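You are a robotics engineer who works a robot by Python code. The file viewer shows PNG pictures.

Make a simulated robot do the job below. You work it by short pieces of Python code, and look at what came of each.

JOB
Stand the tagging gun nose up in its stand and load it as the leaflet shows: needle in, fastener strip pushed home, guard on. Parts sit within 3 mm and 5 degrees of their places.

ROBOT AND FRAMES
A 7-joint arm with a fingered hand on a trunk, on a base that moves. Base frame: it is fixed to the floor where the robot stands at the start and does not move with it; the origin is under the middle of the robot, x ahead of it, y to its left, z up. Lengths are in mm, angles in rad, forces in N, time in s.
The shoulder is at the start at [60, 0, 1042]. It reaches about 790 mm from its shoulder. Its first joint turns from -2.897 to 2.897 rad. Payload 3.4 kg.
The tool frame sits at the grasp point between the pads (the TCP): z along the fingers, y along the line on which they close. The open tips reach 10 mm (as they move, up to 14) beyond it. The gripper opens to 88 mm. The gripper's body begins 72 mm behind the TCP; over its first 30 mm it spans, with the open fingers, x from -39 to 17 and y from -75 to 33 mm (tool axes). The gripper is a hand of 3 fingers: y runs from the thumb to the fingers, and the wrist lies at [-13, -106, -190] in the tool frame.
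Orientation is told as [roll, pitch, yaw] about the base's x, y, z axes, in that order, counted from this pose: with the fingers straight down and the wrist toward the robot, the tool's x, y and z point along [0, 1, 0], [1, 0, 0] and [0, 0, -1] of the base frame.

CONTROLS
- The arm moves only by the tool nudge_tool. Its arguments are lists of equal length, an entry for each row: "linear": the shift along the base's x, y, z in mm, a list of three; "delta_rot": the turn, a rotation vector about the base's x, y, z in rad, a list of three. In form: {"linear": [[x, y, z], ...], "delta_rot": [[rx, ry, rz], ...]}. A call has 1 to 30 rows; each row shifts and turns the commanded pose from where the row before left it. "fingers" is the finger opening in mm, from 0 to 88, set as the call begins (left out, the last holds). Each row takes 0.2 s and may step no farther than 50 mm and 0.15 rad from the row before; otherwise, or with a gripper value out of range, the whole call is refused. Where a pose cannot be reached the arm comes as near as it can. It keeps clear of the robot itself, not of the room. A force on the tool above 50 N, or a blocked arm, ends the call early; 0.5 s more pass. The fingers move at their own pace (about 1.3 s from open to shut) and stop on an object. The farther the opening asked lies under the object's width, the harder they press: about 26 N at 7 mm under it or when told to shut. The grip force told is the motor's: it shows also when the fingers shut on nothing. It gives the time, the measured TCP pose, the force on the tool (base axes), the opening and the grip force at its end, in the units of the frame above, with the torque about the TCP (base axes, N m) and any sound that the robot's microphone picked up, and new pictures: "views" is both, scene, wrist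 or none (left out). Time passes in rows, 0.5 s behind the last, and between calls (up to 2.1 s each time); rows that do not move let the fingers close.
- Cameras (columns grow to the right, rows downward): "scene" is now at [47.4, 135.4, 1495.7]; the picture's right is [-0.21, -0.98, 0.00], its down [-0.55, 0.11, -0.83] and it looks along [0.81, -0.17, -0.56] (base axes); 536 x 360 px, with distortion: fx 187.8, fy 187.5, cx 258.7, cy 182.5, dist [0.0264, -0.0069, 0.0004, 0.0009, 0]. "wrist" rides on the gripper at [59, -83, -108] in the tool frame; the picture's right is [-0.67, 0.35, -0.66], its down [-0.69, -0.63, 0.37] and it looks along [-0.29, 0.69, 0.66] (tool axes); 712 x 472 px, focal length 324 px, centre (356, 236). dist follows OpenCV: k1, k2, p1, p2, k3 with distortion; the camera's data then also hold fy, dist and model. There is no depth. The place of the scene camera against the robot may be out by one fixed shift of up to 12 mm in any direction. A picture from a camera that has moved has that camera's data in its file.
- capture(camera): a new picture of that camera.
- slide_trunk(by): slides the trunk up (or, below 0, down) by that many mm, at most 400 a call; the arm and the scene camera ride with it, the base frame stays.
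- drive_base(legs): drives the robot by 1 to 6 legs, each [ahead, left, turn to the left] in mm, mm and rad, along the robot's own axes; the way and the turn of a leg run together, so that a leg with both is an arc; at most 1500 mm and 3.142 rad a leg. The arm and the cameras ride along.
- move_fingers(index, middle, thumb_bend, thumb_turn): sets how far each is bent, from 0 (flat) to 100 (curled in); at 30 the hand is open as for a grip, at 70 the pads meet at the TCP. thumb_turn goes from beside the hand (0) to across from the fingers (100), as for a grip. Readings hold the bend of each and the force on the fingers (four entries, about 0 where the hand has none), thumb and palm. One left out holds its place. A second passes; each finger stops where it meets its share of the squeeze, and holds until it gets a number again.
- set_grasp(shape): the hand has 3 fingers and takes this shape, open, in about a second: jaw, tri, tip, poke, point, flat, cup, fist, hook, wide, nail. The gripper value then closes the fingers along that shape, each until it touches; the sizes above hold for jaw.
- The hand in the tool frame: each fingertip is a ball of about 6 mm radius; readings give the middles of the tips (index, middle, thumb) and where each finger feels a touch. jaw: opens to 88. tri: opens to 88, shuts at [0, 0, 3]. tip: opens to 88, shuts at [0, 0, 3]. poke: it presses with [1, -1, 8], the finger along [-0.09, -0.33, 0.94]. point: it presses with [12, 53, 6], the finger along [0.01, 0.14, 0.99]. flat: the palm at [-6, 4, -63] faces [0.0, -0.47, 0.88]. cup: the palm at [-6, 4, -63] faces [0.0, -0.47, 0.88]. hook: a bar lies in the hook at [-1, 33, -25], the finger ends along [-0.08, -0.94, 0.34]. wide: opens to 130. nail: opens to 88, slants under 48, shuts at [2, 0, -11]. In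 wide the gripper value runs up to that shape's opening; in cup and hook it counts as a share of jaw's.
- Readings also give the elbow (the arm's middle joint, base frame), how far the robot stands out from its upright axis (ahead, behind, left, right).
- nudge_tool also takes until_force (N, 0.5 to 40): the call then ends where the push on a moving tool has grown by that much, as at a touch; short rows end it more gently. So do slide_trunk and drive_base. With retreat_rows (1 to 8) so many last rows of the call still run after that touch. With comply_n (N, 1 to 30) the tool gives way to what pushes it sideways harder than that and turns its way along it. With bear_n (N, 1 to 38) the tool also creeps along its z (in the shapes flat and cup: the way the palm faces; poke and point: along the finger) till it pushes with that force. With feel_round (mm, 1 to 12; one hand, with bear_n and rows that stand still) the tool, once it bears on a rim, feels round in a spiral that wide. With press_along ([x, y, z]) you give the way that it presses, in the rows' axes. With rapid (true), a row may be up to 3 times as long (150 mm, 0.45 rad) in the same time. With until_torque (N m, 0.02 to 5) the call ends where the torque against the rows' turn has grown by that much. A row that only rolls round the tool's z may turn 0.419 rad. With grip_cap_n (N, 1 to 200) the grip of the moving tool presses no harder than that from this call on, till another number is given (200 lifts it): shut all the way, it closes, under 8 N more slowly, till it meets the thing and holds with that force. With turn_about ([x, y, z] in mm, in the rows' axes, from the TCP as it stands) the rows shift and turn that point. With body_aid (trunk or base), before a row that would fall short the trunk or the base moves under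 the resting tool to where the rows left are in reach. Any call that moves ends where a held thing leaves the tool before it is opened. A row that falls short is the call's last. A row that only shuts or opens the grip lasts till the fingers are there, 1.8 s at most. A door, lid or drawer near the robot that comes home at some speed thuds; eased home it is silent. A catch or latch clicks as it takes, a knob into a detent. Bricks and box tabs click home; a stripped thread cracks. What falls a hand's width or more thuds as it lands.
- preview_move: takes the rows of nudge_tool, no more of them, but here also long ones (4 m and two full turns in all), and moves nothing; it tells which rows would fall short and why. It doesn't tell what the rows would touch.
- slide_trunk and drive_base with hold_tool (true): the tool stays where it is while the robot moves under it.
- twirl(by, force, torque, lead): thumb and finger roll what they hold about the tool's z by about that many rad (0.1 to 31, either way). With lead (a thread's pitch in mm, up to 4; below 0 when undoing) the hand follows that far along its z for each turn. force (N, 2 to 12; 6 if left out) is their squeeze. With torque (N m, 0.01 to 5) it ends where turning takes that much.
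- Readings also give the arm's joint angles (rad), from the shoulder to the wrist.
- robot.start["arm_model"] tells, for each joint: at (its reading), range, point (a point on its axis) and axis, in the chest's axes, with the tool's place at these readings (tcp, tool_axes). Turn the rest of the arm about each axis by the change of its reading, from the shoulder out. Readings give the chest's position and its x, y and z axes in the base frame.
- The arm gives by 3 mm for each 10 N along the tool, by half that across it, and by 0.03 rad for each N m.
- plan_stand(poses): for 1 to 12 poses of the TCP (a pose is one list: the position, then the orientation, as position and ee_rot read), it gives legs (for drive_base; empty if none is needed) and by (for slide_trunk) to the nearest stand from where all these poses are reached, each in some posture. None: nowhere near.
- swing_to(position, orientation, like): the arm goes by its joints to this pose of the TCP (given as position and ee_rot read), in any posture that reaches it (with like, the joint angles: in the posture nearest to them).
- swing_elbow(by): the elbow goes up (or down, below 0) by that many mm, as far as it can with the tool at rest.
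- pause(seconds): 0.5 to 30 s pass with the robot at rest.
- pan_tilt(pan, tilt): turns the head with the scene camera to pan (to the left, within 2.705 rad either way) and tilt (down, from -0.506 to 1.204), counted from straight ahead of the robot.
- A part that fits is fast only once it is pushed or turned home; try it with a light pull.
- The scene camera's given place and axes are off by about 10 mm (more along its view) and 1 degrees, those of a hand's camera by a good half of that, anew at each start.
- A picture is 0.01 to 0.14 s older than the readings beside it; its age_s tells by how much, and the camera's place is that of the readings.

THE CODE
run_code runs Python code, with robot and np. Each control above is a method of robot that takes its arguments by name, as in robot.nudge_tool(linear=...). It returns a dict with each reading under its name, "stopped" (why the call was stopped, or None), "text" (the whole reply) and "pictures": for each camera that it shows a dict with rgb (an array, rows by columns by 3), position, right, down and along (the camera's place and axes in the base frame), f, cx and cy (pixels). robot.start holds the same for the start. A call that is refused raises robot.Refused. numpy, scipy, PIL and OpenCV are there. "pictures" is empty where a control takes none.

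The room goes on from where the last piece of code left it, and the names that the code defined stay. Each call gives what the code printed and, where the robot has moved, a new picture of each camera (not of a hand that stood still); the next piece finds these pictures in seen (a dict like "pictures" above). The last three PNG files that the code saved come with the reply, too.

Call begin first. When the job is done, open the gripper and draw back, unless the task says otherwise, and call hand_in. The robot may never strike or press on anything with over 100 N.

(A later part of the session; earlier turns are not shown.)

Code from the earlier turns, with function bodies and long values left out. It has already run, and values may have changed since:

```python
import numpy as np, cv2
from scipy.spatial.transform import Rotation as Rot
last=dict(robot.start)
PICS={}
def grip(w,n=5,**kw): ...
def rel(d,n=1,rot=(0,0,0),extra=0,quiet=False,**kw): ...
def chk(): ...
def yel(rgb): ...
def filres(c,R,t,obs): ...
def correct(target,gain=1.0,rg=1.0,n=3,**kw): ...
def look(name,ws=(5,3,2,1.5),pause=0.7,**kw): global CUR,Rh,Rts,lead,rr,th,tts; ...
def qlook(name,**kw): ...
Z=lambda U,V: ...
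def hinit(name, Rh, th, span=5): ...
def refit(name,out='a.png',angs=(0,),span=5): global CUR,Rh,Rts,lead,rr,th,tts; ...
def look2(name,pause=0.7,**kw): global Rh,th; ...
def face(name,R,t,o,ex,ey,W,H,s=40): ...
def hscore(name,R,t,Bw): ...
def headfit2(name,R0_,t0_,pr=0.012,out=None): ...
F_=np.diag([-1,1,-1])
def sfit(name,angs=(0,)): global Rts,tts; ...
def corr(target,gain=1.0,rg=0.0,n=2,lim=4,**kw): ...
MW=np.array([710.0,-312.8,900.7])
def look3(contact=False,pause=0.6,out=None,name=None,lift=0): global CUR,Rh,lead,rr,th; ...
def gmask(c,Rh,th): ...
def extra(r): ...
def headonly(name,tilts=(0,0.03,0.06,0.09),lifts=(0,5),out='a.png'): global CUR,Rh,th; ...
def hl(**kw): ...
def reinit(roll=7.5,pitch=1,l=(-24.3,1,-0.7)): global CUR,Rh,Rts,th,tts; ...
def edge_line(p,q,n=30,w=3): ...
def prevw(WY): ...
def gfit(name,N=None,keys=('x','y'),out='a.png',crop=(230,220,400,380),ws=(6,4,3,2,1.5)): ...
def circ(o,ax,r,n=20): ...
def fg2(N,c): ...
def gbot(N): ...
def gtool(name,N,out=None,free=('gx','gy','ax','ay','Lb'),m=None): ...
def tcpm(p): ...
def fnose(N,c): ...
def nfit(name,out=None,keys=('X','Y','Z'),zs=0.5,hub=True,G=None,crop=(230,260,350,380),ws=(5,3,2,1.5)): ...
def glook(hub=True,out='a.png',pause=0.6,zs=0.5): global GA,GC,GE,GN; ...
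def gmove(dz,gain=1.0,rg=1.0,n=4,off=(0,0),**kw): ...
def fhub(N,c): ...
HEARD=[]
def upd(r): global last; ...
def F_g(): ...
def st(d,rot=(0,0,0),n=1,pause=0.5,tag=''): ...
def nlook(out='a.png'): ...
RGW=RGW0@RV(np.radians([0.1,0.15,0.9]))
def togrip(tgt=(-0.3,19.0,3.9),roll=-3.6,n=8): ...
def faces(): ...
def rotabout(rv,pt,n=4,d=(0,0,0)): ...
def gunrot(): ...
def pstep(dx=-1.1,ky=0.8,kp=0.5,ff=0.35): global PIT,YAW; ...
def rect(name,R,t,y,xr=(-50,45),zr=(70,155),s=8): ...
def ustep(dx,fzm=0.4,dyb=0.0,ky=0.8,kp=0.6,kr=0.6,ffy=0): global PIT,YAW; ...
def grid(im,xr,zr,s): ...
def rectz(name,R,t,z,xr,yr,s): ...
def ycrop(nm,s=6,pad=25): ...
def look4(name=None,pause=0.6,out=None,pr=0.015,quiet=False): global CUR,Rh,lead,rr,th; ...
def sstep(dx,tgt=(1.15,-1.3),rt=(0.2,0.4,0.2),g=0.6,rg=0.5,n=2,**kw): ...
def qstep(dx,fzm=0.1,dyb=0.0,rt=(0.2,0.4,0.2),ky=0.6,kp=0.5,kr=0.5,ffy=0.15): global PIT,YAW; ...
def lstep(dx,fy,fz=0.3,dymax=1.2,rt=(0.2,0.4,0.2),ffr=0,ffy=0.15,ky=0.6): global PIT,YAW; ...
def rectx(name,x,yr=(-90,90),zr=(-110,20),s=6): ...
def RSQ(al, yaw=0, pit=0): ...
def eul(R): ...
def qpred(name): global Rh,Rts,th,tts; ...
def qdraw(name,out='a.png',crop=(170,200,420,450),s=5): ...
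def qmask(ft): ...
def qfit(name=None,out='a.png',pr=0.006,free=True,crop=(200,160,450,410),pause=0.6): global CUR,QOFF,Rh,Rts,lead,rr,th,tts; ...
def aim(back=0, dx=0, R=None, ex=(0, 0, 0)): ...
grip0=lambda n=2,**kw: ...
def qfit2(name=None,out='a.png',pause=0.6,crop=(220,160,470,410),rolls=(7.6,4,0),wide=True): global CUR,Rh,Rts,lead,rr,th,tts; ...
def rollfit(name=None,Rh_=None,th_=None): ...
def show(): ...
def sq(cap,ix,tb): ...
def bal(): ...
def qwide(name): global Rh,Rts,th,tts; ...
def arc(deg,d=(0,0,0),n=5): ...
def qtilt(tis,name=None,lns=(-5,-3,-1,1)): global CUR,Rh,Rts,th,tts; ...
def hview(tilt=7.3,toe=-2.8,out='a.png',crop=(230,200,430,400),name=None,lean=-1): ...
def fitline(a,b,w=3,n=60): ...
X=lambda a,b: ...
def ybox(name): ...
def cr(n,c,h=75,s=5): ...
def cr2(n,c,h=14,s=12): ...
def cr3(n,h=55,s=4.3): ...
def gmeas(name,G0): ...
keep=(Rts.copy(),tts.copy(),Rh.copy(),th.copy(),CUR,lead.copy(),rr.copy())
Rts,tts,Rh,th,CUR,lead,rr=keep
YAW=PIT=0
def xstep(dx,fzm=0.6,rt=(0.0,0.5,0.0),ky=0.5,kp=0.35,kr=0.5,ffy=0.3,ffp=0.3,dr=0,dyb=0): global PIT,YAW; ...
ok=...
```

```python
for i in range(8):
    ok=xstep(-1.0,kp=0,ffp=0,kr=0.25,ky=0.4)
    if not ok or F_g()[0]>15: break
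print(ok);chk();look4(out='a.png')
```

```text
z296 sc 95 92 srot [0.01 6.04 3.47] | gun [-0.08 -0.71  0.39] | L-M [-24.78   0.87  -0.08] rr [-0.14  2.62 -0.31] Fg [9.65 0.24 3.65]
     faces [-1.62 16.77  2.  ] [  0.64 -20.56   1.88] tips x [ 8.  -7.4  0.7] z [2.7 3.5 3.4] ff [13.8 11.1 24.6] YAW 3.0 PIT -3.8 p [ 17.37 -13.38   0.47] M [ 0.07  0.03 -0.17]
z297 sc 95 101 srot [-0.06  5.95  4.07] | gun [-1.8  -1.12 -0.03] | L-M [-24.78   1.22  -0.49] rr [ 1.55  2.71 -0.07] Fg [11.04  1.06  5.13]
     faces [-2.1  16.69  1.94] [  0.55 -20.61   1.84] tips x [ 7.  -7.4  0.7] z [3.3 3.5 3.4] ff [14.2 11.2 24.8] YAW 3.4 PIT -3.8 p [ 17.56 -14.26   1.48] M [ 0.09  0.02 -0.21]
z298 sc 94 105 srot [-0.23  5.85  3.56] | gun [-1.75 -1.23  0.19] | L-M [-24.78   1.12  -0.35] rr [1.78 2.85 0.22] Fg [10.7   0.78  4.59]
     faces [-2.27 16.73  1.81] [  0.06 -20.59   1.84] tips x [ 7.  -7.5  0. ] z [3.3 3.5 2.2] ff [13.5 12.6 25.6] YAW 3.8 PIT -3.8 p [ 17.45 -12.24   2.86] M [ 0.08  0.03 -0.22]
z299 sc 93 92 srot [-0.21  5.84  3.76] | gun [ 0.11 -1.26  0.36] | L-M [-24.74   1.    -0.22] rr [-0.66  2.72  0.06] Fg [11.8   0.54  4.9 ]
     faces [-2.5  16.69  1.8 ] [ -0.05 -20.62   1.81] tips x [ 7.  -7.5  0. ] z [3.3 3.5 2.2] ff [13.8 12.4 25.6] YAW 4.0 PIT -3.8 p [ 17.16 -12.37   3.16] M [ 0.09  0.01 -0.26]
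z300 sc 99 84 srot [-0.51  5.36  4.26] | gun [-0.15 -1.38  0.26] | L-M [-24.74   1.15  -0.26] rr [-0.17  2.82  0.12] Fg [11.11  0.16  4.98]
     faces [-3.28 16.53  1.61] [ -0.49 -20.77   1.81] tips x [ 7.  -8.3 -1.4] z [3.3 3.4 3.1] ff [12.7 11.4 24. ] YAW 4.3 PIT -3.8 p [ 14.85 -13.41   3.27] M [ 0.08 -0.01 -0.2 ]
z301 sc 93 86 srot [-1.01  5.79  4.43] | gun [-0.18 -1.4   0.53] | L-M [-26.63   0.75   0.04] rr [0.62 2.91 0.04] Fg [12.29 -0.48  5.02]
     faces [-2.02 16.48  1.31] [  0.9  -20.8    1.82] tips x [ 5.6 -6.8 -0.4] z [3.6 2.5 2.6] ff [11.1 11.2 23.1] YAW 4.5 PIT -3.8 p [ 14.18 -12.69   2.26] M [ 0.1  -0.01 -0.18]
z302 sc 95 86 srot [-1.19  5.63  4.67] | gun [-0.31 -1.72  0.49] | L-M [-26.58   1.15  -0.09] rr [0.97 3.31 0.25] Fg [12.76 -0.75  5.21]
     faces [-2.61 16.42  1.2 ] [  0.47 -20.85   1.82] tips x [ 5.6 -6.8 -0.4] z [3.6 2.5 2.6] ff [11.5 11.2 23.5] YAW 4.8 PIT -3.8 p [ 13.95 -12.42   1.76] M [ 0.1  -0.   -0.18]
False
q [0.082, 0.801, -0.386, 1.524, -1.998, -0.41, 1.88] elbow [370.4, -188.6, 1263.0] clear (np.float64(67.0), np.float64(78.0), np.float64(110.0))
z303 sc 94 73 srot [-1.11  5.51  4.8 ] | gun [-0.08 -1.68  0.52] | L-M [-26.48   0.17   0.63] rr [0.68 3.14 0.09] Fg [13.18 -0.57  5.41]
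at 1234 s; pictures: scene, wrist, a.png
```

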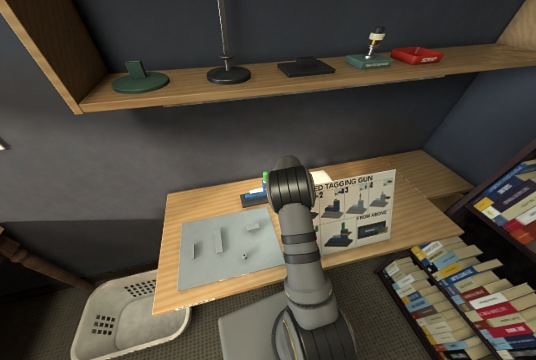

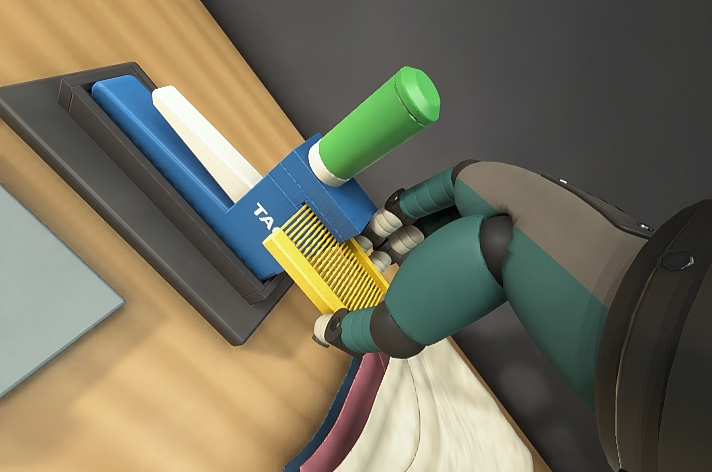

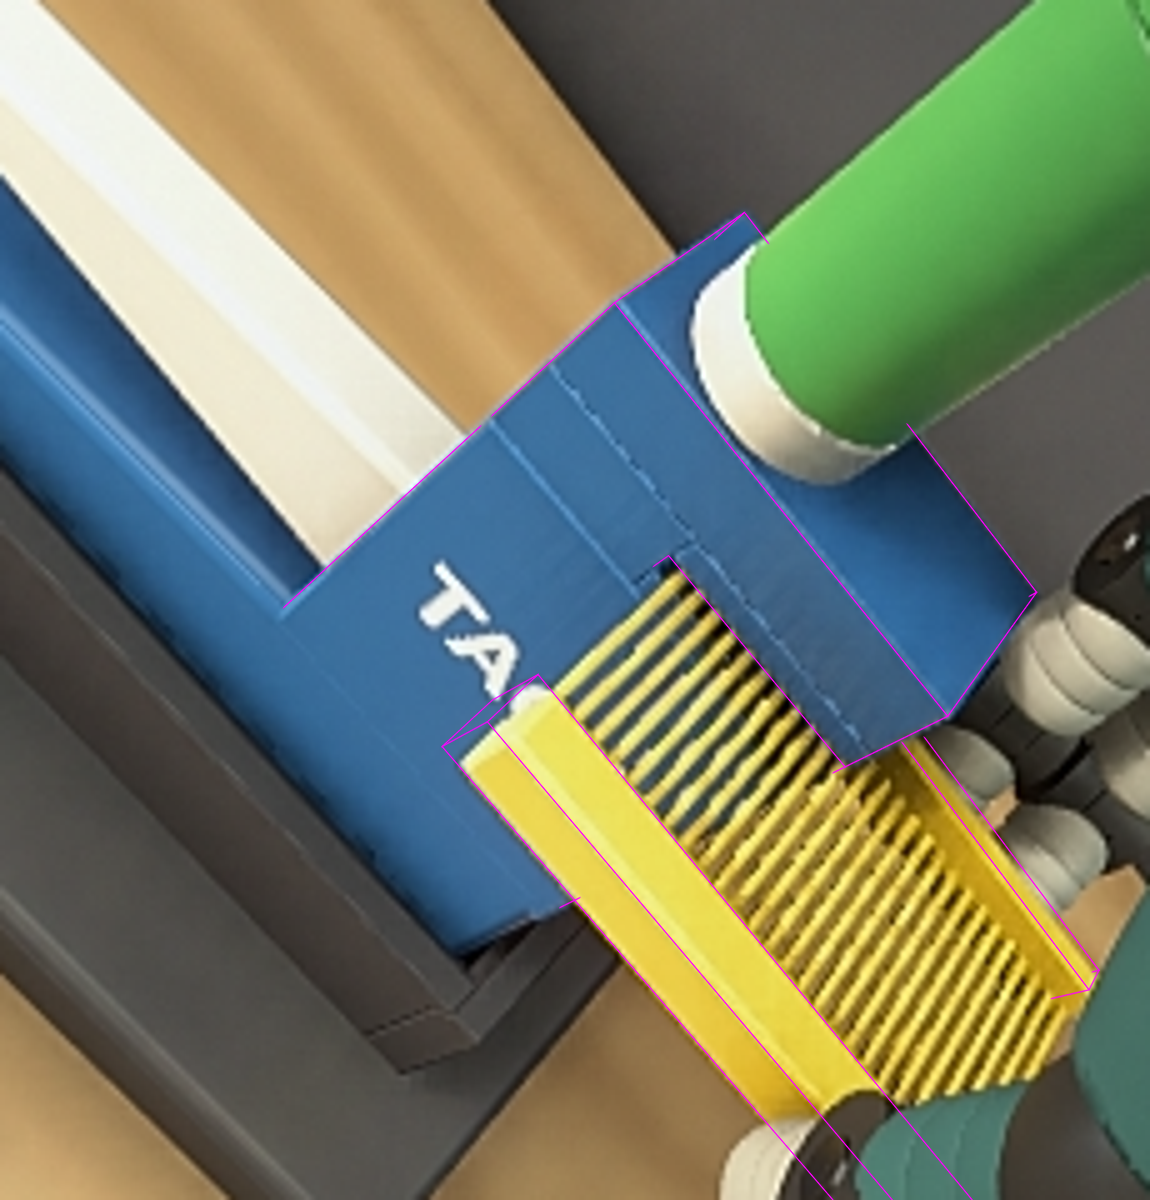

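```python
tts=tts+Rts@[2.2,0,0]
def bstep(dx,fzm=0.9,dp=0.35):
    global YAW,PIT
    F=F_g();Fn=max(0,F[0]-dx*1.0);g=gunrot()
    fzt=max(0.0,(64*Fn-130)/156+fzm*min(1,Fn/3))
    dz=-np.clip((fzt-F[2])/1.8,-0.8,0.6)
    dy=np.clip(F[1]*0.35,-0.4,0.4)
    yaw=np.clip(-(rr[2])*0.4-0.3*dx*(F[0]>1),-0.8,0.5);pit=min(dp,-PIT);rol=np.clip(-(rr[0]+g[0])*0.25,-0.5,0.5)
    YAW+=yaw;PIT+=pit
    rotabout(RGW@np.radians([rol,pit,yaw]),[0,17,3],n=2,d=(dx,dy,dz));look4()
    fi=tts+Rts@[15.5,18.7,0];fo=tts+Rts@[15.5,-18.7,0]
    print('     faces',fi,fo,'ff',np.array(last['finger forces'])[[0,1,4]],'YAW %.1f PIT %.1f'%(YAW,PIT),'p',(np.array(last['position'])-MW)@RGW)
for i in range(14):
    F=F_g()
    if F[0]<1.6: break
    bstep(1.3 if F[0]>4 else 0.9)
    if gunrot()[1]<-2.6: break
look4(out='a.png');chk()
```

```text
z304 sc 94 76 srot [-1.24  5.43  4.83] | gun [ 0.06 -1.53  0.22] | L-M [-24.68   0.33   0.52] rr [ 0.29  3.17 -0.28] Fg [10.68  0.33  4.23]
     faces [-4.24 16.18  1.26] [ -1.06 -21.08   1.92] ff [13.2 10.3 22.9] YAW 4.4 PIT -3.5 p [ 14.91 -13.01   2.87]
z305 sc 94 79 srot [-1.04  4.86  5.07] | gun [-1.15 -1.51 -0.53] | L-M [-24.73   0.45   0.02] rr [1.22 2.98 0.42] Fg [8.48 0.24 3.69]
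     faces [-3.96 16.22  1.39] [ -0.63 -21.03   1.93] ff [12.9  9.8 22.6] YAW 4.1 PIT -3.1 p [ 15.37 -12.56   2.86]
z306 sc 94 82 srot [-0.99  4.51  4.87] | gun [-0.02 -1.54  0.05] | L-M [-24.7    0.77  -0.02] rr [-0.08  2.98 -0.33] Fg [8.52 0.12 3.25]
     faces [-3.81 16.22  1.41] [ -0.62 -21.03   1.93] ff [12.7  9.9 22.6] YAW 3.5 PIT -2.8 p [ 15.07 -13.59   2.77]
z307 sc 94 75 srot [-1.08  4.24  4.6 ] | gun [-0.08 -1.22  0.24] | L-M [-24.66   0.33   0.47] rr [-0.3   2.94 -0.43] Fg [ 7.09 -0.22  2.64]
     faces [-3.55 16.27  1.39] [ -0.53 -21.     1.98] ff [12.3 10.  22.7] YAW 3.3 PIT -2.4 p [ 15.44 -13.26   2.57]
z308 sc 95 83 srot [-1.01  4.03  4.39] | gun [-0.06 -1.06  0.32] | L-M [-24.69   0.59   0.3 ] rr [-0.01  2.94 -0.54] Fg [5.11 0.04 1.83]
     faces [-3.26 16.3   1.43] [ -0.37 -20.98   1.98] ff [12.2 10.1 22.7] YAW 3.1 PIT -2.1 p [ 16.89 -12.71   1.77]
z309 sc 95 85 srot [-0.74  4.1   4.22] | gun [-0.13 -0.89  0.34] | L-M [-24.74   0.75   0.16] rr [-0.01  3.13 -0.39] Fg [ 3.69 -0.44  1.04]
     faces [-2.94 16.29  1.56] [ -0.18 -21.     1.95] ff [12.1 10.1 22.7] YAW 2.9 PIT -1.7 p [ 16.99 -12.7    1.87]
z310 sc 93 91 srot [-0.29  3.24  4.37] | gun [-1.44 -0.96 -0.4 ] | L-M [-24.69   0.78  -0.53] rr [ 0.56  2.71 -0.01] Fg [2.8  0.35 0.49]
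     faces [-2.45 16.41  1.83] [  0.4  -20.88   1.93] ff [12.2 10.9 22.8] YAW 2.8 PIT -1.4 p [ 16.86 -13.32   1.47]
z311 sc 92 88 srot [-0.39  3.21  4.14] | gun [-1.51 -1.19 -0.66] | L-M [-24.7    0.79  -0.31] rr [0.94 3.22 0.25] Fg [2.69 0.19 0.75]
     faces [-2.29 16.37  1.66] [  0.42 -20.93   1.84] ff [12.1 10.9 22.7] YAW 2.5 PIT -1.0 p [ 16.71 -13.84   1.68]
z312 sc 92 88 srot [-0.33  2.92  3.57] | gun [-1.76 -1.12 -0.37] | L-M [-24.66   0.86  -0.31] rr [ 1.23  3.38 -0.04] Fg [ 2.03 -0.37  0.58]
     faces [-2.06 16.42  1.69] [  0.27 -20.91   1.84] ff [11.9 10.9 22.7] YAW 2.1 PIT -0.7 p [ 17.01 -13.81   1.48]
z313 sc 91 93 srot [-0.27  2.65  3.19] | gun [-0.13 -0.86  0.1 ] | L-M [-24.61   0.58  -0.  ] rr [-0.4   3.19 -0.26] Fg [ 1.52 -0.24  0.41]
     faces [-1.91 16.47  1.74] [  0.17 -20.87   1.87] ff [11.7 10.8 22.7] YAW 1.9 PIT -0.3 p [ 17.57 -12.44   2.16]
z314 sc 95 91 srot [-0.35  2.78  4.06] | gun [-0.29 -0.88  0.24] | L-M [-24.51   0.7    0.12] rr [-0.17  3.33 -1.16] Fg [ 1.63 -0.38  0.2 ]
q [0.115, 0.815, -0.382, 1.504, -1.967, -0.456, 1.904] elbow [370.4, -194.2, 1261.7] clear (np.float64(67.0), np.float64(78.0), np.float64(109.0))
at 1248 s; pictures: scene, wrist, a.png
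```

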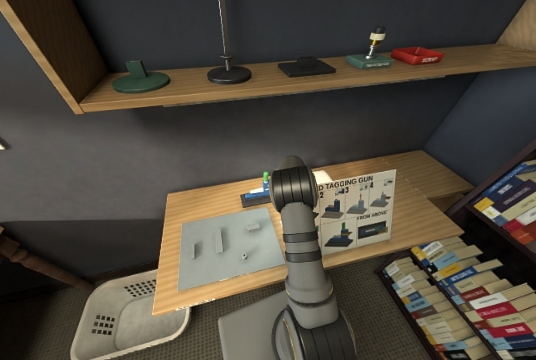

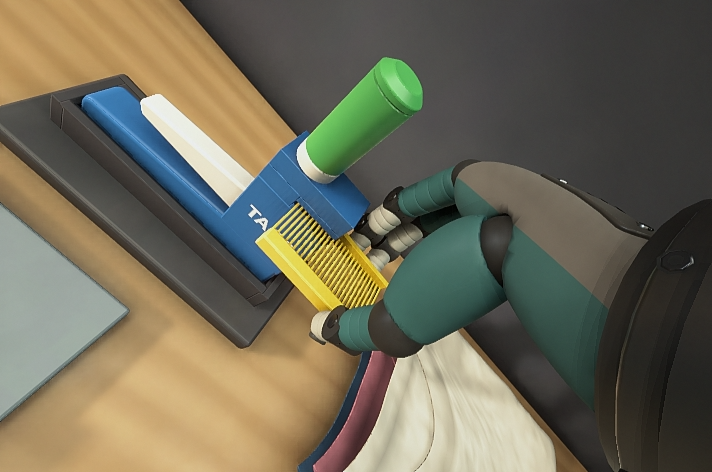

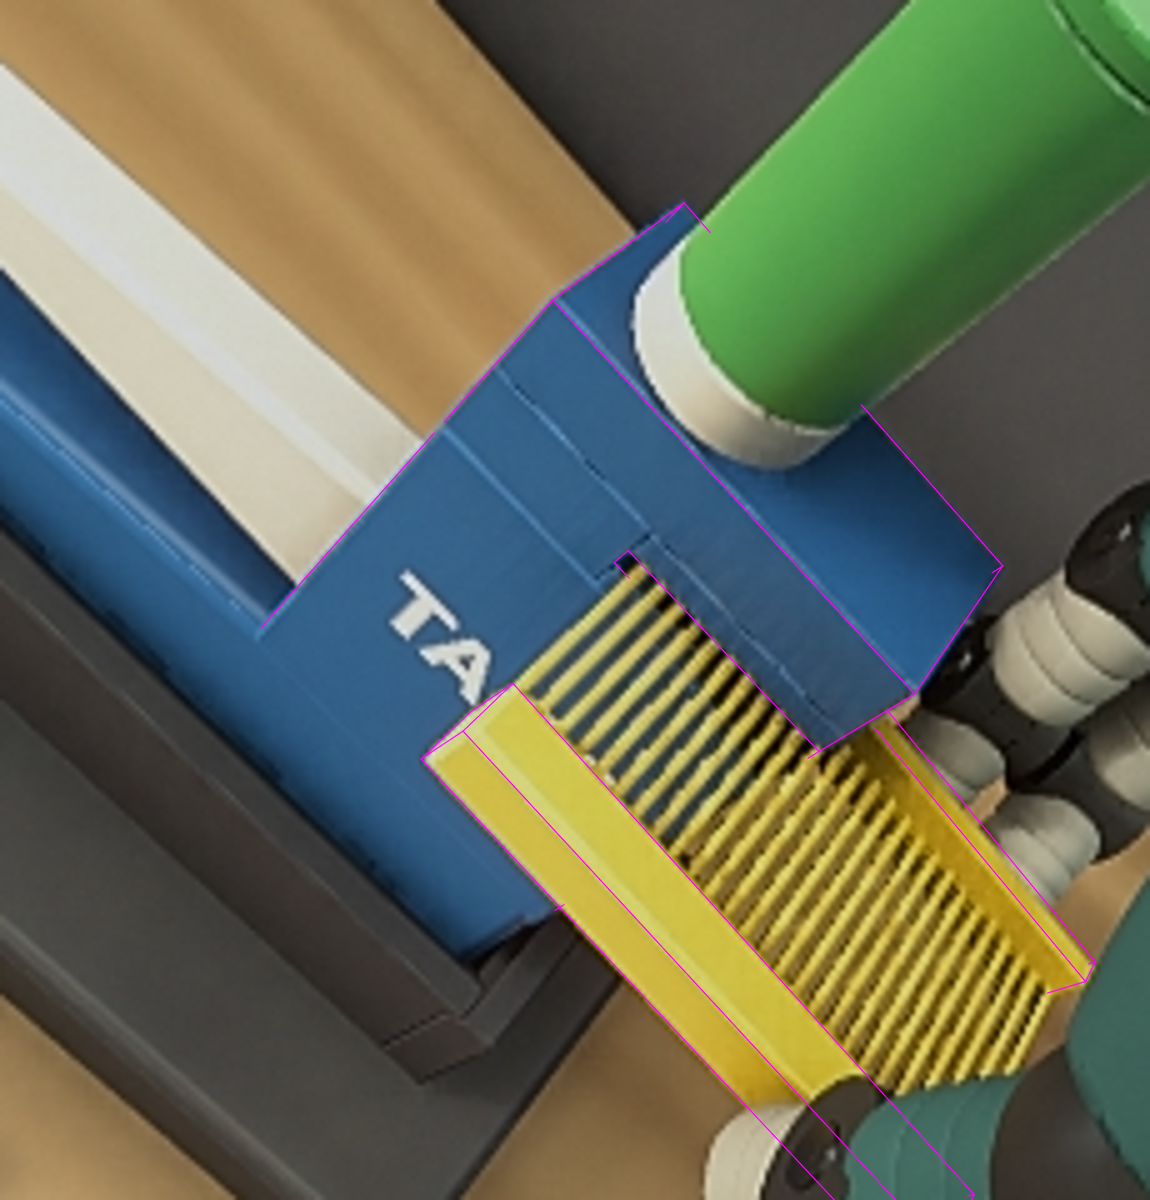

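```python
rotabout(RGW@np.radians([0.5,0.2,-0.6]),[0,17,3],n=2,d=(0.6,0,-0.7));look4()
for cap in (14,7,3):
    grip(20,4,grip_cap_n=cap);look4()
    F=F_g()
    if F[0]>1.0: rotabout(RGW@np.radians([0,0,-0.4]),[0,17,3],n=1,d=(0.5,0,-0.3))
grip(50,8,grip_cap_n=5);reinit();faces();chk()
```

```text
z315 sc 95 89 srot [-0.32  2.33  4.66] | gun [-0.6   0.02  0.23] | L-M [-24.57   1.41   0.11] rr [ 0.83  2.14 -2.37] Fg [-0.12 -0.01 -0.73]
z316 sc 96 91 srot [0.81 2.33 4.53] | gun [-0.96  0.02  0.34] | L-M [-24.26   1.68  -0.06] rr [ 0.06  2.13 -2.35] Fg [-0.26  0.03 -0.53]
z317 sc 99 90 srot [0.93 2.44 3.37] | gun [-0.53  0.01  0.35] | L-M [-24.39   1.8   -0.18] rr [-0.5   2.24 -1.19] Fg [-0.05 -0.06 -0.23]
z318 sc 94 92 srot [0.71 1.65 3.73] | gun [-0.39 -0.    0.28] | L-M [-24.36   1.93  -0.47] rr [-0.41  1.46 -1.5 ] Fg [ 0.18 -0.21 -0.52]
z319 sc 118 89 lead_t [44.64 17.28  1.79] rot [-7.51  0.74  2.27] | gun rot [ 0.   -0.02  0.04] | L-M [-24.51   0.39  -0.53] rr [7.43 0.75 0.21] F [0.07, -0.02, 0.1]
    faces [-1.88 16.92  2.32] [ -0.37 -20.13   7.2 ] [0.0, 0.0, 0.0, 0.1, 0.0, 0.1] None
q [0.124, 0.808, -0.368, 1.518, -1.944, -0.438, 1.883] elbow [367.8, -195.8, 1262.4] clear (np.float64(64.0), np.float64(75.0), np.float64(109.0))
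at 1258 s; pictures: scene, wrist, a.png
```

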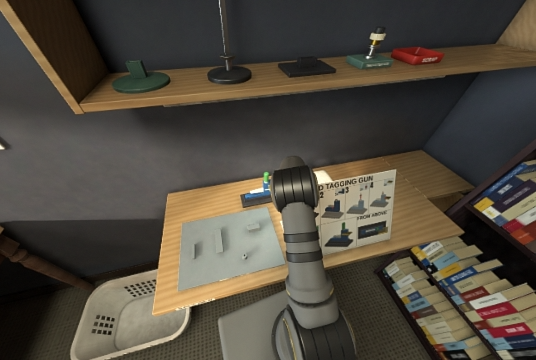

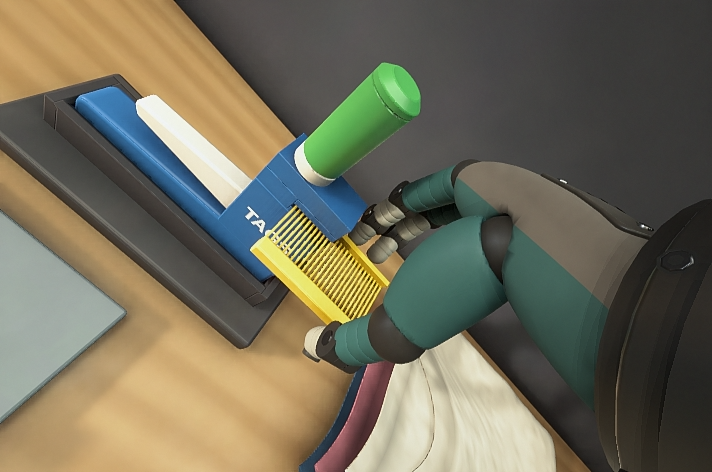

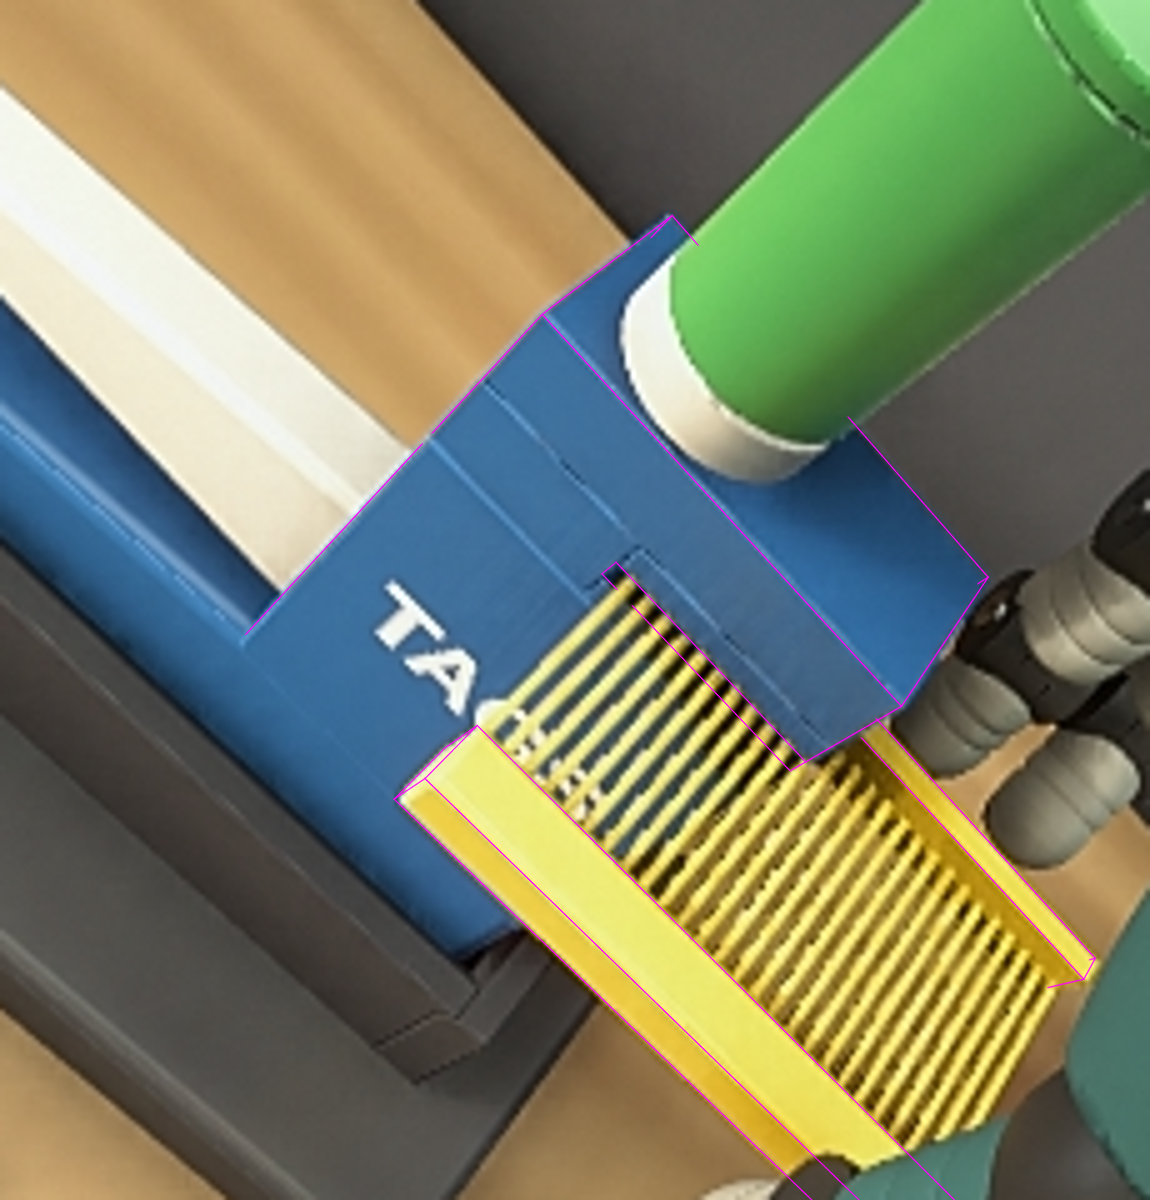

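```python
rotabout(RGW@np.radians([0,0,-2.0]),[0,17,3],n=2,d=(1.2,0,2.0));reinit();faces()
togrip(tgt=(-0.3,18.3,5.9),roll=-3.2,n=4);reinit();faces();chk()
```

```text
z320 sc 129 100 lead_t [44.81 15.9   3.43] rot [-7.59  0.79  0.42] | gun rot [0.01 0.03 0.05] | L-M [-24.37   1.02  -1.12] rr [7.63 0.66 0.17] F [0.14, -0.28, 0.03]
    faces [-1.69 17.05  3.9 ] [ -1.39 -20.02   8.84] [0.0, 0.1, 0.1, 0.1, 0.1, 0.1] None
move [-1.77 -1.23  0.56] 4.387645430189765
t 1260.8 pos [693.5, -332.3, 903.2] rot [-0.006, -0.084, -0.092] F [0.8, 0.5, 0.6] M [0.02, 0.0, -0.05] w 50.0 g 0.2 stop None
q [0.243, 0.749, -0.202, 1.606, -1.785, -0.307, 1.658] elbow [352.3, -212.5, 1273.9] clear (np.float64(51.0), np.float64(59.0), np.float64(106.0))
z321 sc 133 103 lead_t [46.38 16.99  5.91] rot [-3.32  0.99  0.5 ] | gun rot [-0.   -0.    0.06] | L-M [-24.38   1.19  -0.96] rr [ 7.5   0.78 -0.07] F [-0.19, 0.0, -0.05]
    faces [-0.13 18.05  6.64] [  0.22 -19.28   8.8 ] [0.1, 0.0, 0.0, 0.1, 0.0, 0.0] None
q [0.244, 0.749, -0.201, 1.606, -1.784, -0.307, 1.656] elbow [352.3, -212.5, 1273.9] clear (np.float64(51.0), np.float64(59.0), np.float64(106.0))
at 1262 s; pictures: scene, wrist, a.png
```

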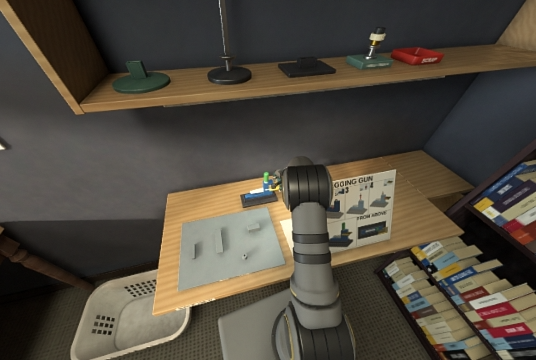

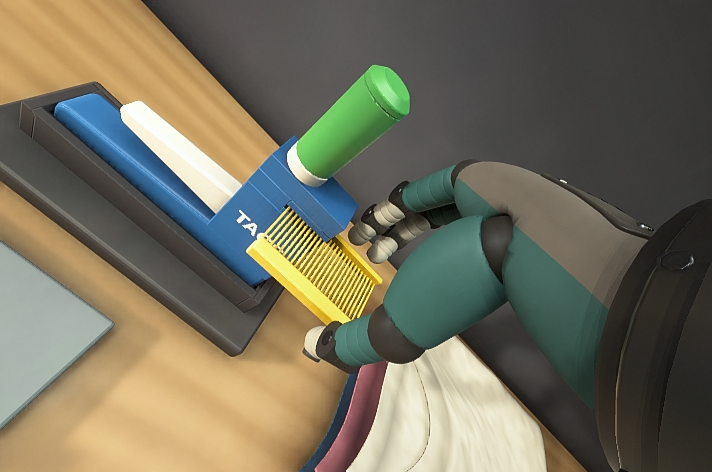

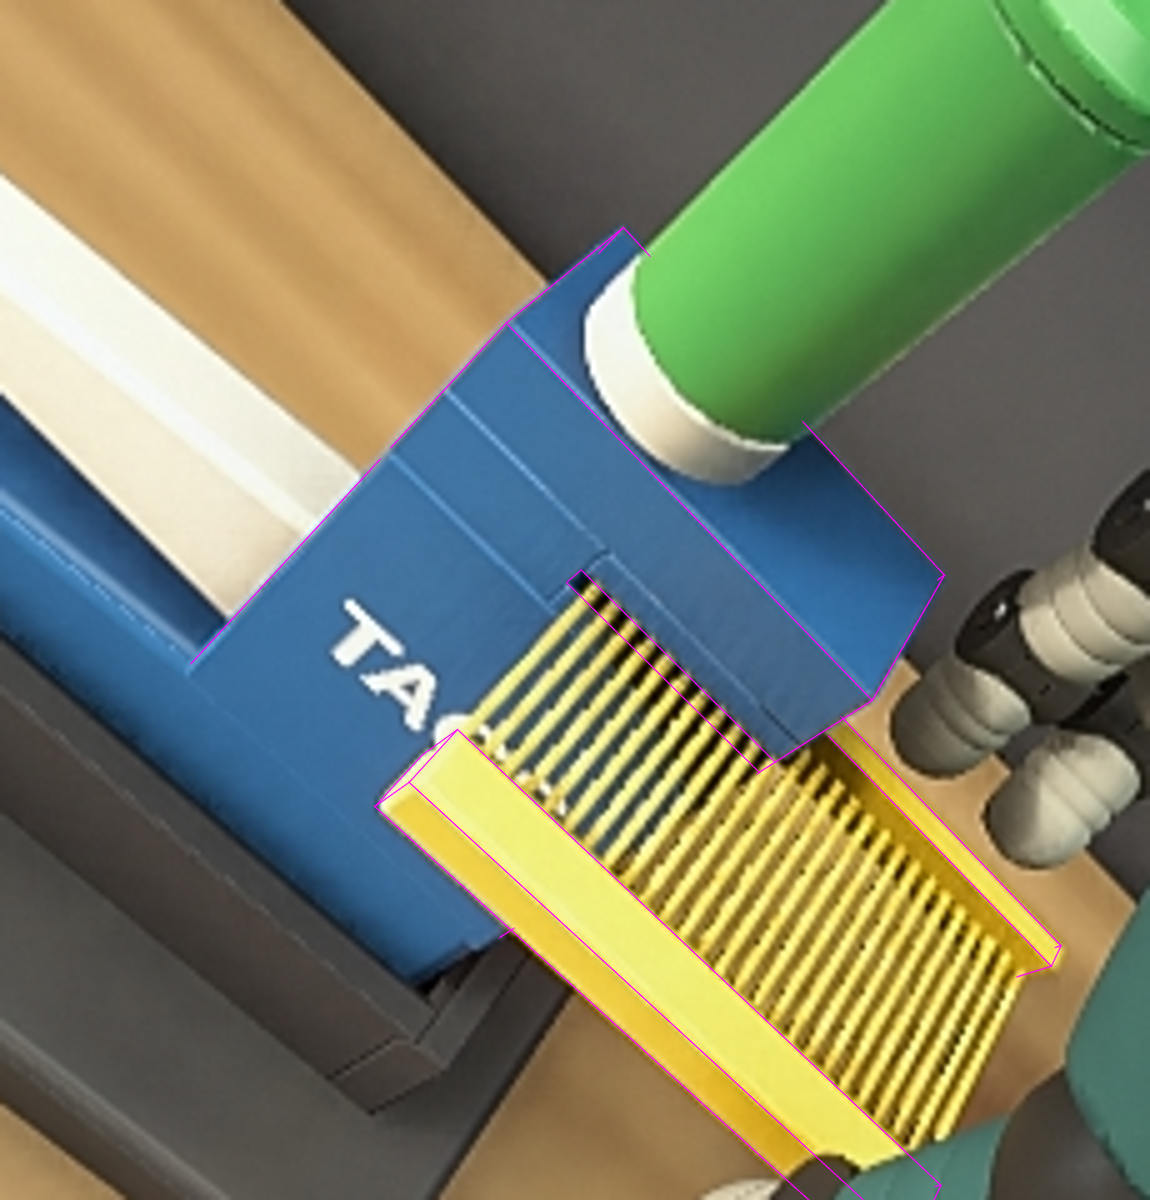

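```python
rel(RGW@[0,0,-1.0],n=1,quiet=True);reinit();faces()
grip(30,12,grip_cap_n=4);reinit(roll=5);faces();chk()
```

```text
z322 sc 124 101 lead_t [46.81 18.    4.68] rot [-3.37  1.04  0.4 ] | gun rot [-0.01  0.01  0.03] | L-M [-24.44   1.19  -0.92] rr [7.56 0.82 0.06] F [0.11, 0.01, 0.1]
    faces [ 0.31 19.15  5.45] [  0.59 -18.19   7.64] [0.0, 0.1, 0.1, 0.0, 0.0, 0.0] None
z323 sc 95 97 lead_t [46.94 17.76  4.6 ] rot [0.16 1.01 1.97] | gun rot [ 0.02 -0.02  0.03] | L-M [-24.59   1.65  -0.98] rr [ 4.06  0.82 -1.24] F [-0.12, 0.0, -0.1]
    faces [ 0.43 17.62  5.42] [  1.72 -19.76   5.31] [1.9, 1.8, 0.1, 0.0, 3.5, 0.0] [[6.7, 17.2, 2.9], [-6.5, 17.2, 3.0], [-0.2, -20.1, 3.4]]
q [0.25, 0.749, -0.195, 1.609, -1.775, -0.304, 1.642] elbow [352.0, -214.8, 1273.8] clear (np.float64(50.0), np.float64(57.0), np.float64(106.0))
at 1267 s; pictures: scene, wrist, a.png
```

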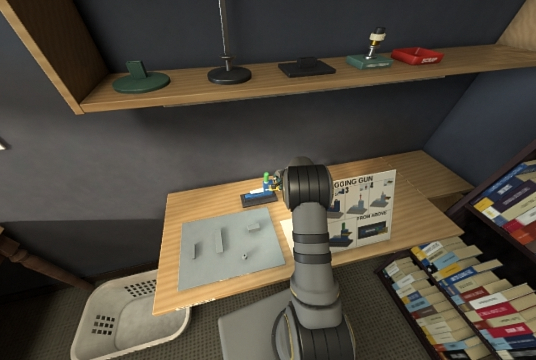

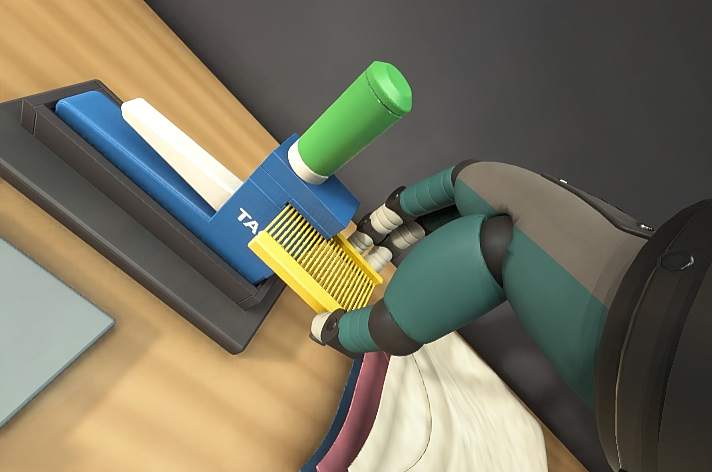

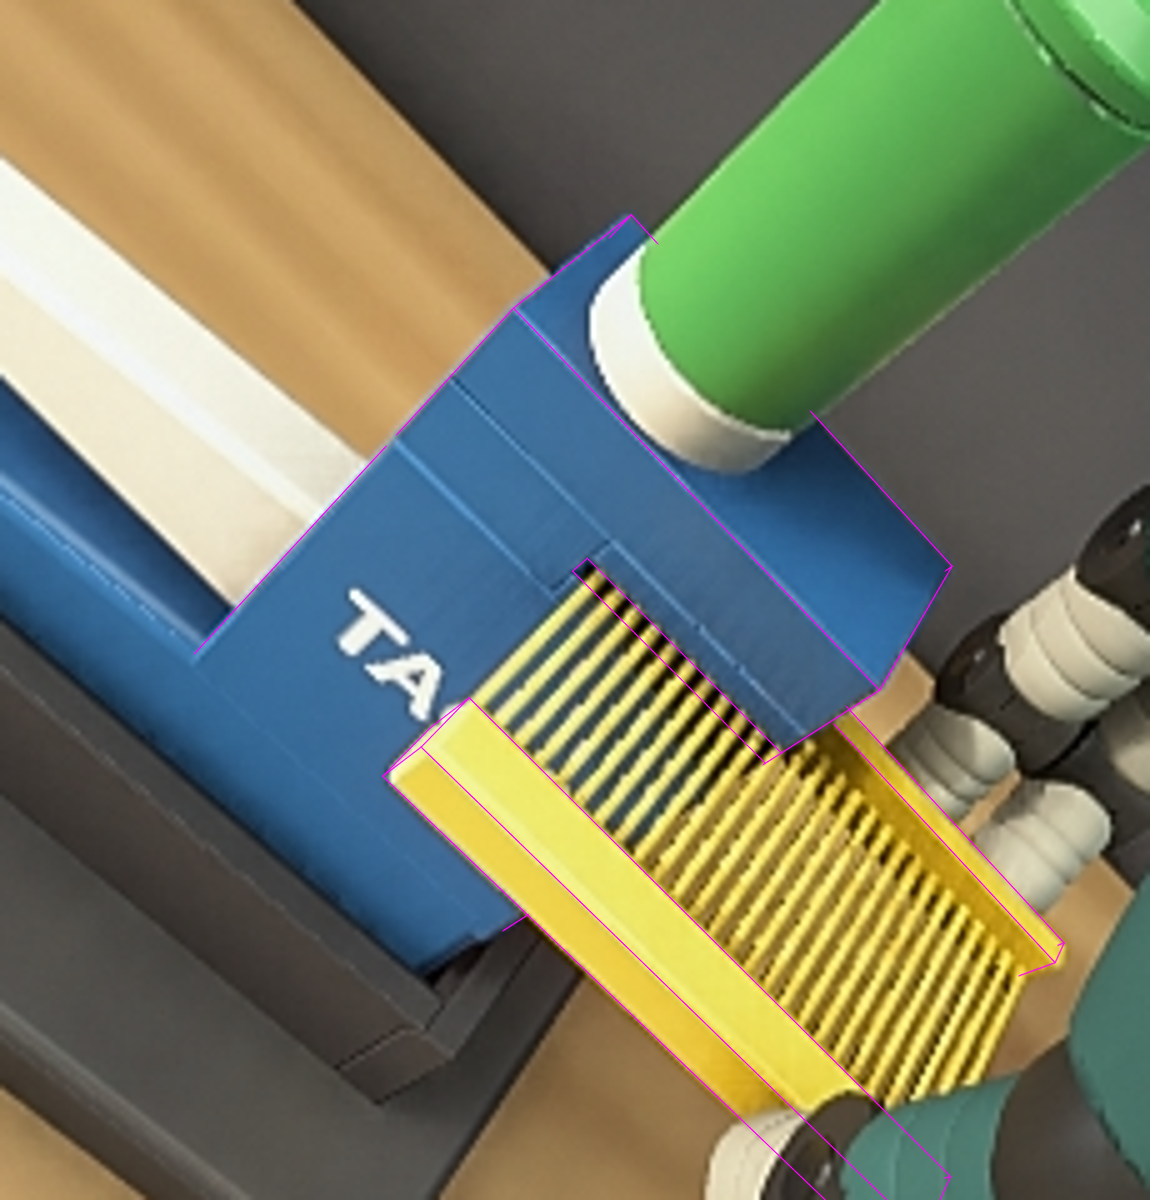

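```python
grip(20,4,grip_cap_n=7)
rotabout(RGW@np.radians([-3.3,0,0.6]),[0,17,3],n=3);look4();faces()
for cap in (13,20,27):
    grip(20,4,grip_cap_n=cap);look4();faces()
    if (tts+Rts@[15.5,18.7,0])[2]>6.6 or (tts+Rts@[15.5,-18.7,0])[2]>6.8: break
chk()
```

```text
z324 sc 100 111 srot [0.5  0.63 1.5 ] | gun [ 0.46 -0.02  0.32] | L-M [-24.13   0.87  -1.07] rr [ 0.01  0.58 -0.85] Fg [ 0.05  0.19 -0.06]
    faces [ 0.13 17.77  5.13] [  1.1  -19.62   4.8 ] [4.0, 3.3, 0.1, 0.1, 7.0, 0.0] [[7.2, 17.8, 3.5], [-8.4, 16.9, 3.2], [-0.4, -19.2, 2.3]]
z325 sc 98 112 srot [0.19 0.22 0.55] | gun [ 0.44 -0.06  0.04] | L-M [-24.36   0.5   -1.33] rr [0.34 0.21 0.38] Fg [0.04 0.14 0.23]
    faces [ 0.37 17.81  5.05] [  0.73 -19.59   4.92] [6.6, 5.6, 0.0, 0.0, 12.1, 0.0] [[6.5, 18.8, 2.7], [-7.2, 17.6, 3.0], [-0.9, -19.7, 3.1]]
z326 sc 98 110 srot [-0.08  0.48  0.08] | gun [-0.99 -0.19 -0.32] | L-M [-24.77   0.55  -1.19] rr [2.03 0.59 1.22] Fg [ 0.39 -0.19 -0.02]
    faces [ 0.76 18.17  5.06] [  0.81 -19.23   5.1 ] [10.8, 9.3, 0.0, 0.0, 19.9, 0.1] [[6.2, 17.7, 3.1], [-6.8, 18.1, 2.8], [0.0, -20.4, 2.0]]
z327 sc 98 111 srot [-0.08 -0.83  2.8 ] | gun [ 0.03 -0.09  0.13] | L-M [-24.12   1.55  -2.13] rr [ 1.1  -0.85 -1.92] Fg [ 0.03  0.41 -0.17]
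    faces [ 0.06 17.97  5.14] [  1.88 -19.39   5.21] [12.7, 11.7, 0.0, 0.0, 24.3, 0.0] [[7.2, 18.5, 3.0], [-7.0, 17.2, 3.2], [1.6, -19.6, 2.7]]
q [0.162, 0.78, -0.316, 1.552, -1.936, -0.391, 1.861] elbow [363.6, -203.5, 1268.8] clear (np.float64(61.0), np.float64(70.0), np.float64(107.0))
at 1275 s; pictures: scene, wrist
```

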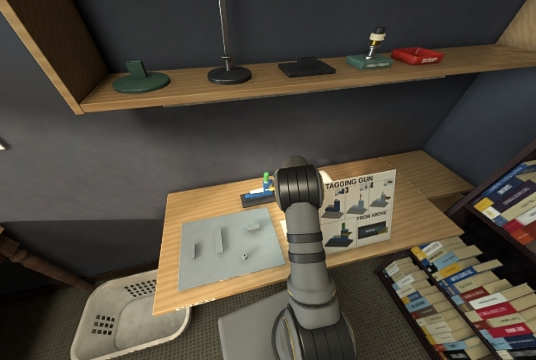

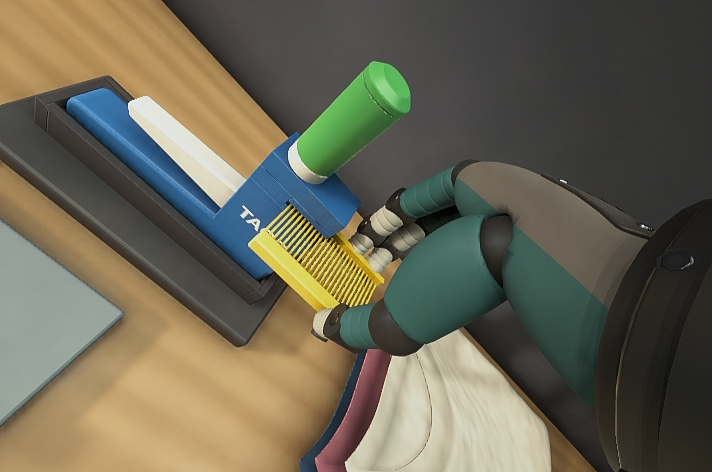

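```python
YAW=PIT=0
def ystep(dx,fzm=0.7,dr=0,dyb=0,ky=0.35):
    global YAW,tts
    F=F_g();g=gunrot();Fn=max(0,F[0]-dx*1.0)
    fzt=max(0.0,0.44*Fn-0.45+fzm*min(1,Fn/2.5))
    dz=-np.clip((fzt-F[2])/1.8+0.6*max(0,-g[1]-0.45),-1.0,1.2)
    dy=np.clip(F[1]*0.35,-0.4,0.4)+dyb
    yaw=np.clip(-rr[2]*ky-0.3*dx*(F[0]>0.8),-1.0,1.0);rol=np.clip(-(rr[0]+g[0])*0.35,-0.6,0.6)+dr
    if YAW+yaw>2.5+0.35*Fn: yaw=min(yaw,0)
    YAW+=yaw;n0=len(HEARD)
    rotabout(RGW@np.radians([rol,0,yaw]),[0,17,3],n=2,d=(dx,dy,dz));look4(pause=0.5)
    if lead[0]<-25.8: tts=tts+Rts@[2.2,0,0]
    fi=tts+Rts@[15.5,18.7,0];fo=tts+Rts@[15.5,-18.7,0]
    print('     faces',fi,fo,'ff',np.array(last['finger forces'])[[0,1,4]],'YAW %.1f'%YAW,'p',(np.array(last['position'])-MW)@RGW,'M',np.array(last['moment'])@RGW)
    return len(HEARD)==n0 and min(fi[2],fo[2])>1.8 and gunrot()[1]>-1.4 and fi[0]>-8
for i in range(11):
    ok=ystep(-1.6)
    if not ok or F_g()[0]>14: break
print(ok);chk();look4(name=CUR,out='a.png',quiet=True)
```

```text
z328 sc 96 112 srot [-0.25  0.39  1.05] | gun [-0.08 -0.08  0.13] | L-M [-24.81   0.85  -1.66] rr [0.84 0.58 0.37] Fg [2.39 0.2  0.77]
     faces [ 0.04 17.98  4.98] [  0.73 -19.42   5.14] ff [12.5 12.3 24.7] YAW 0.7 p [ 19.42 -14.76   2.49] M [-0.02 -0.   -0.03]
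z329 sc 96 107 srot [-0.27  0.36  1.37] | gun [-1.53 -0.11 -0.32] | L-M [-24.78   1.09  -1.98] rr [2.31 0.53 0.9 ] Fg [ 4.44 -0.2   1.54]
     faces [-0.4  17.98  4.84] [  0.49 -19.41   5.01] ff [12.6 12.4 25. ] YAW 1.0 p [ 19.18 -14.39   1.99] M [ 0.02 -0.02 -0.08]
z330 sc 96 114 srot [-0.82  0.64  1.24] | gun [ 0.06 -0.26  0.15] | L-M [-24.85   0.79  -1.29] rr [0.98 0.97 0.66] Fg [ 6.26 -0.    2.12]
     faces [-0.66 18.02  4.56] [  0.15 -19.37   5.09] ff [12.8 12.2 25.2] YAW 1.2 p [ 18.58 -13.43   2.88] M [ 0.04  0.01 -0.12]
z331 sc 94 115 srot [-0.76  0.93  1.38] | gun [-0.09 -0.04  0.2 ] | L-M [-24.83   0.77  -1.35] rr [0.6  0.97 0.53] Fg [ 8.05 -0.14  3.32]
     faces [-0.97 17.93  4.42] [ -0.06 -19.45   4.9 ] ff [13.  12.3 25.4] YAW 1.4 p [ 18.47 -13.35   2.38] M [ 0.06 -0.   -0.1 ]
z332 sc 94 114 srot [-0.84  1.04  1.66] | gun [ 0.02 -0.12 -0.04] | L-M [-24.8    0.95  -1.35] rr [0.8  1.11 0.26] Fg [11.14  0.19  4.83]
     faces [-1.26 18.04  4.39] [ -0.18 -19.34   4.92] ff [13.5 11.6 24.8] YAW 1.7 p [ 19.09 -15.49   2.8 ] M [ 0.03 -0.03 -0.15]
z333 sc 97 105 srot [-0.95  1.32  1.8 ] | gun [-1.17 -0.21 -0.51] | L-M [-24.86   0.65  -1.18] rr [1.87 1.2  1.  ] Fg [12.48 -0.15  5.16]
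     faces [-1.45 17.95  4.22] [ -0.27 -19.42   4.83] ff [13.5 11.3 25.2] YAW 2.1 p [ 18.69 -14.54   1.69] M [ 0.08 -0.06 -0.18]
z334 sc 94 106 srot [-1.11  1.62  2.21] | gun [-0.1  -0.14 -0.12] | L-M [-24.81   0.77  -1.14] rr [0.85 1.26 0.48] Fg [14.23 -0.24  5.97]
     faces [-1.81 17.96  4.18] [ -0.36 -19.4    4.88] ff [13.7 11.3 25.1] YAW 2.3 p [ 18.41 -14.77   1.79] M [ 0.07 -0.04 -0.25]
True
q [0.127, 0.799, -0.353, 1.522, -1.984, -0.424, 1.909] elbow [364.3, -198.2, 1267.9] clear (np.float64(66.0), np.float64(76.0), np.float64(108.0))
at 1283 s; pictures: scene, wrist, a.png
```

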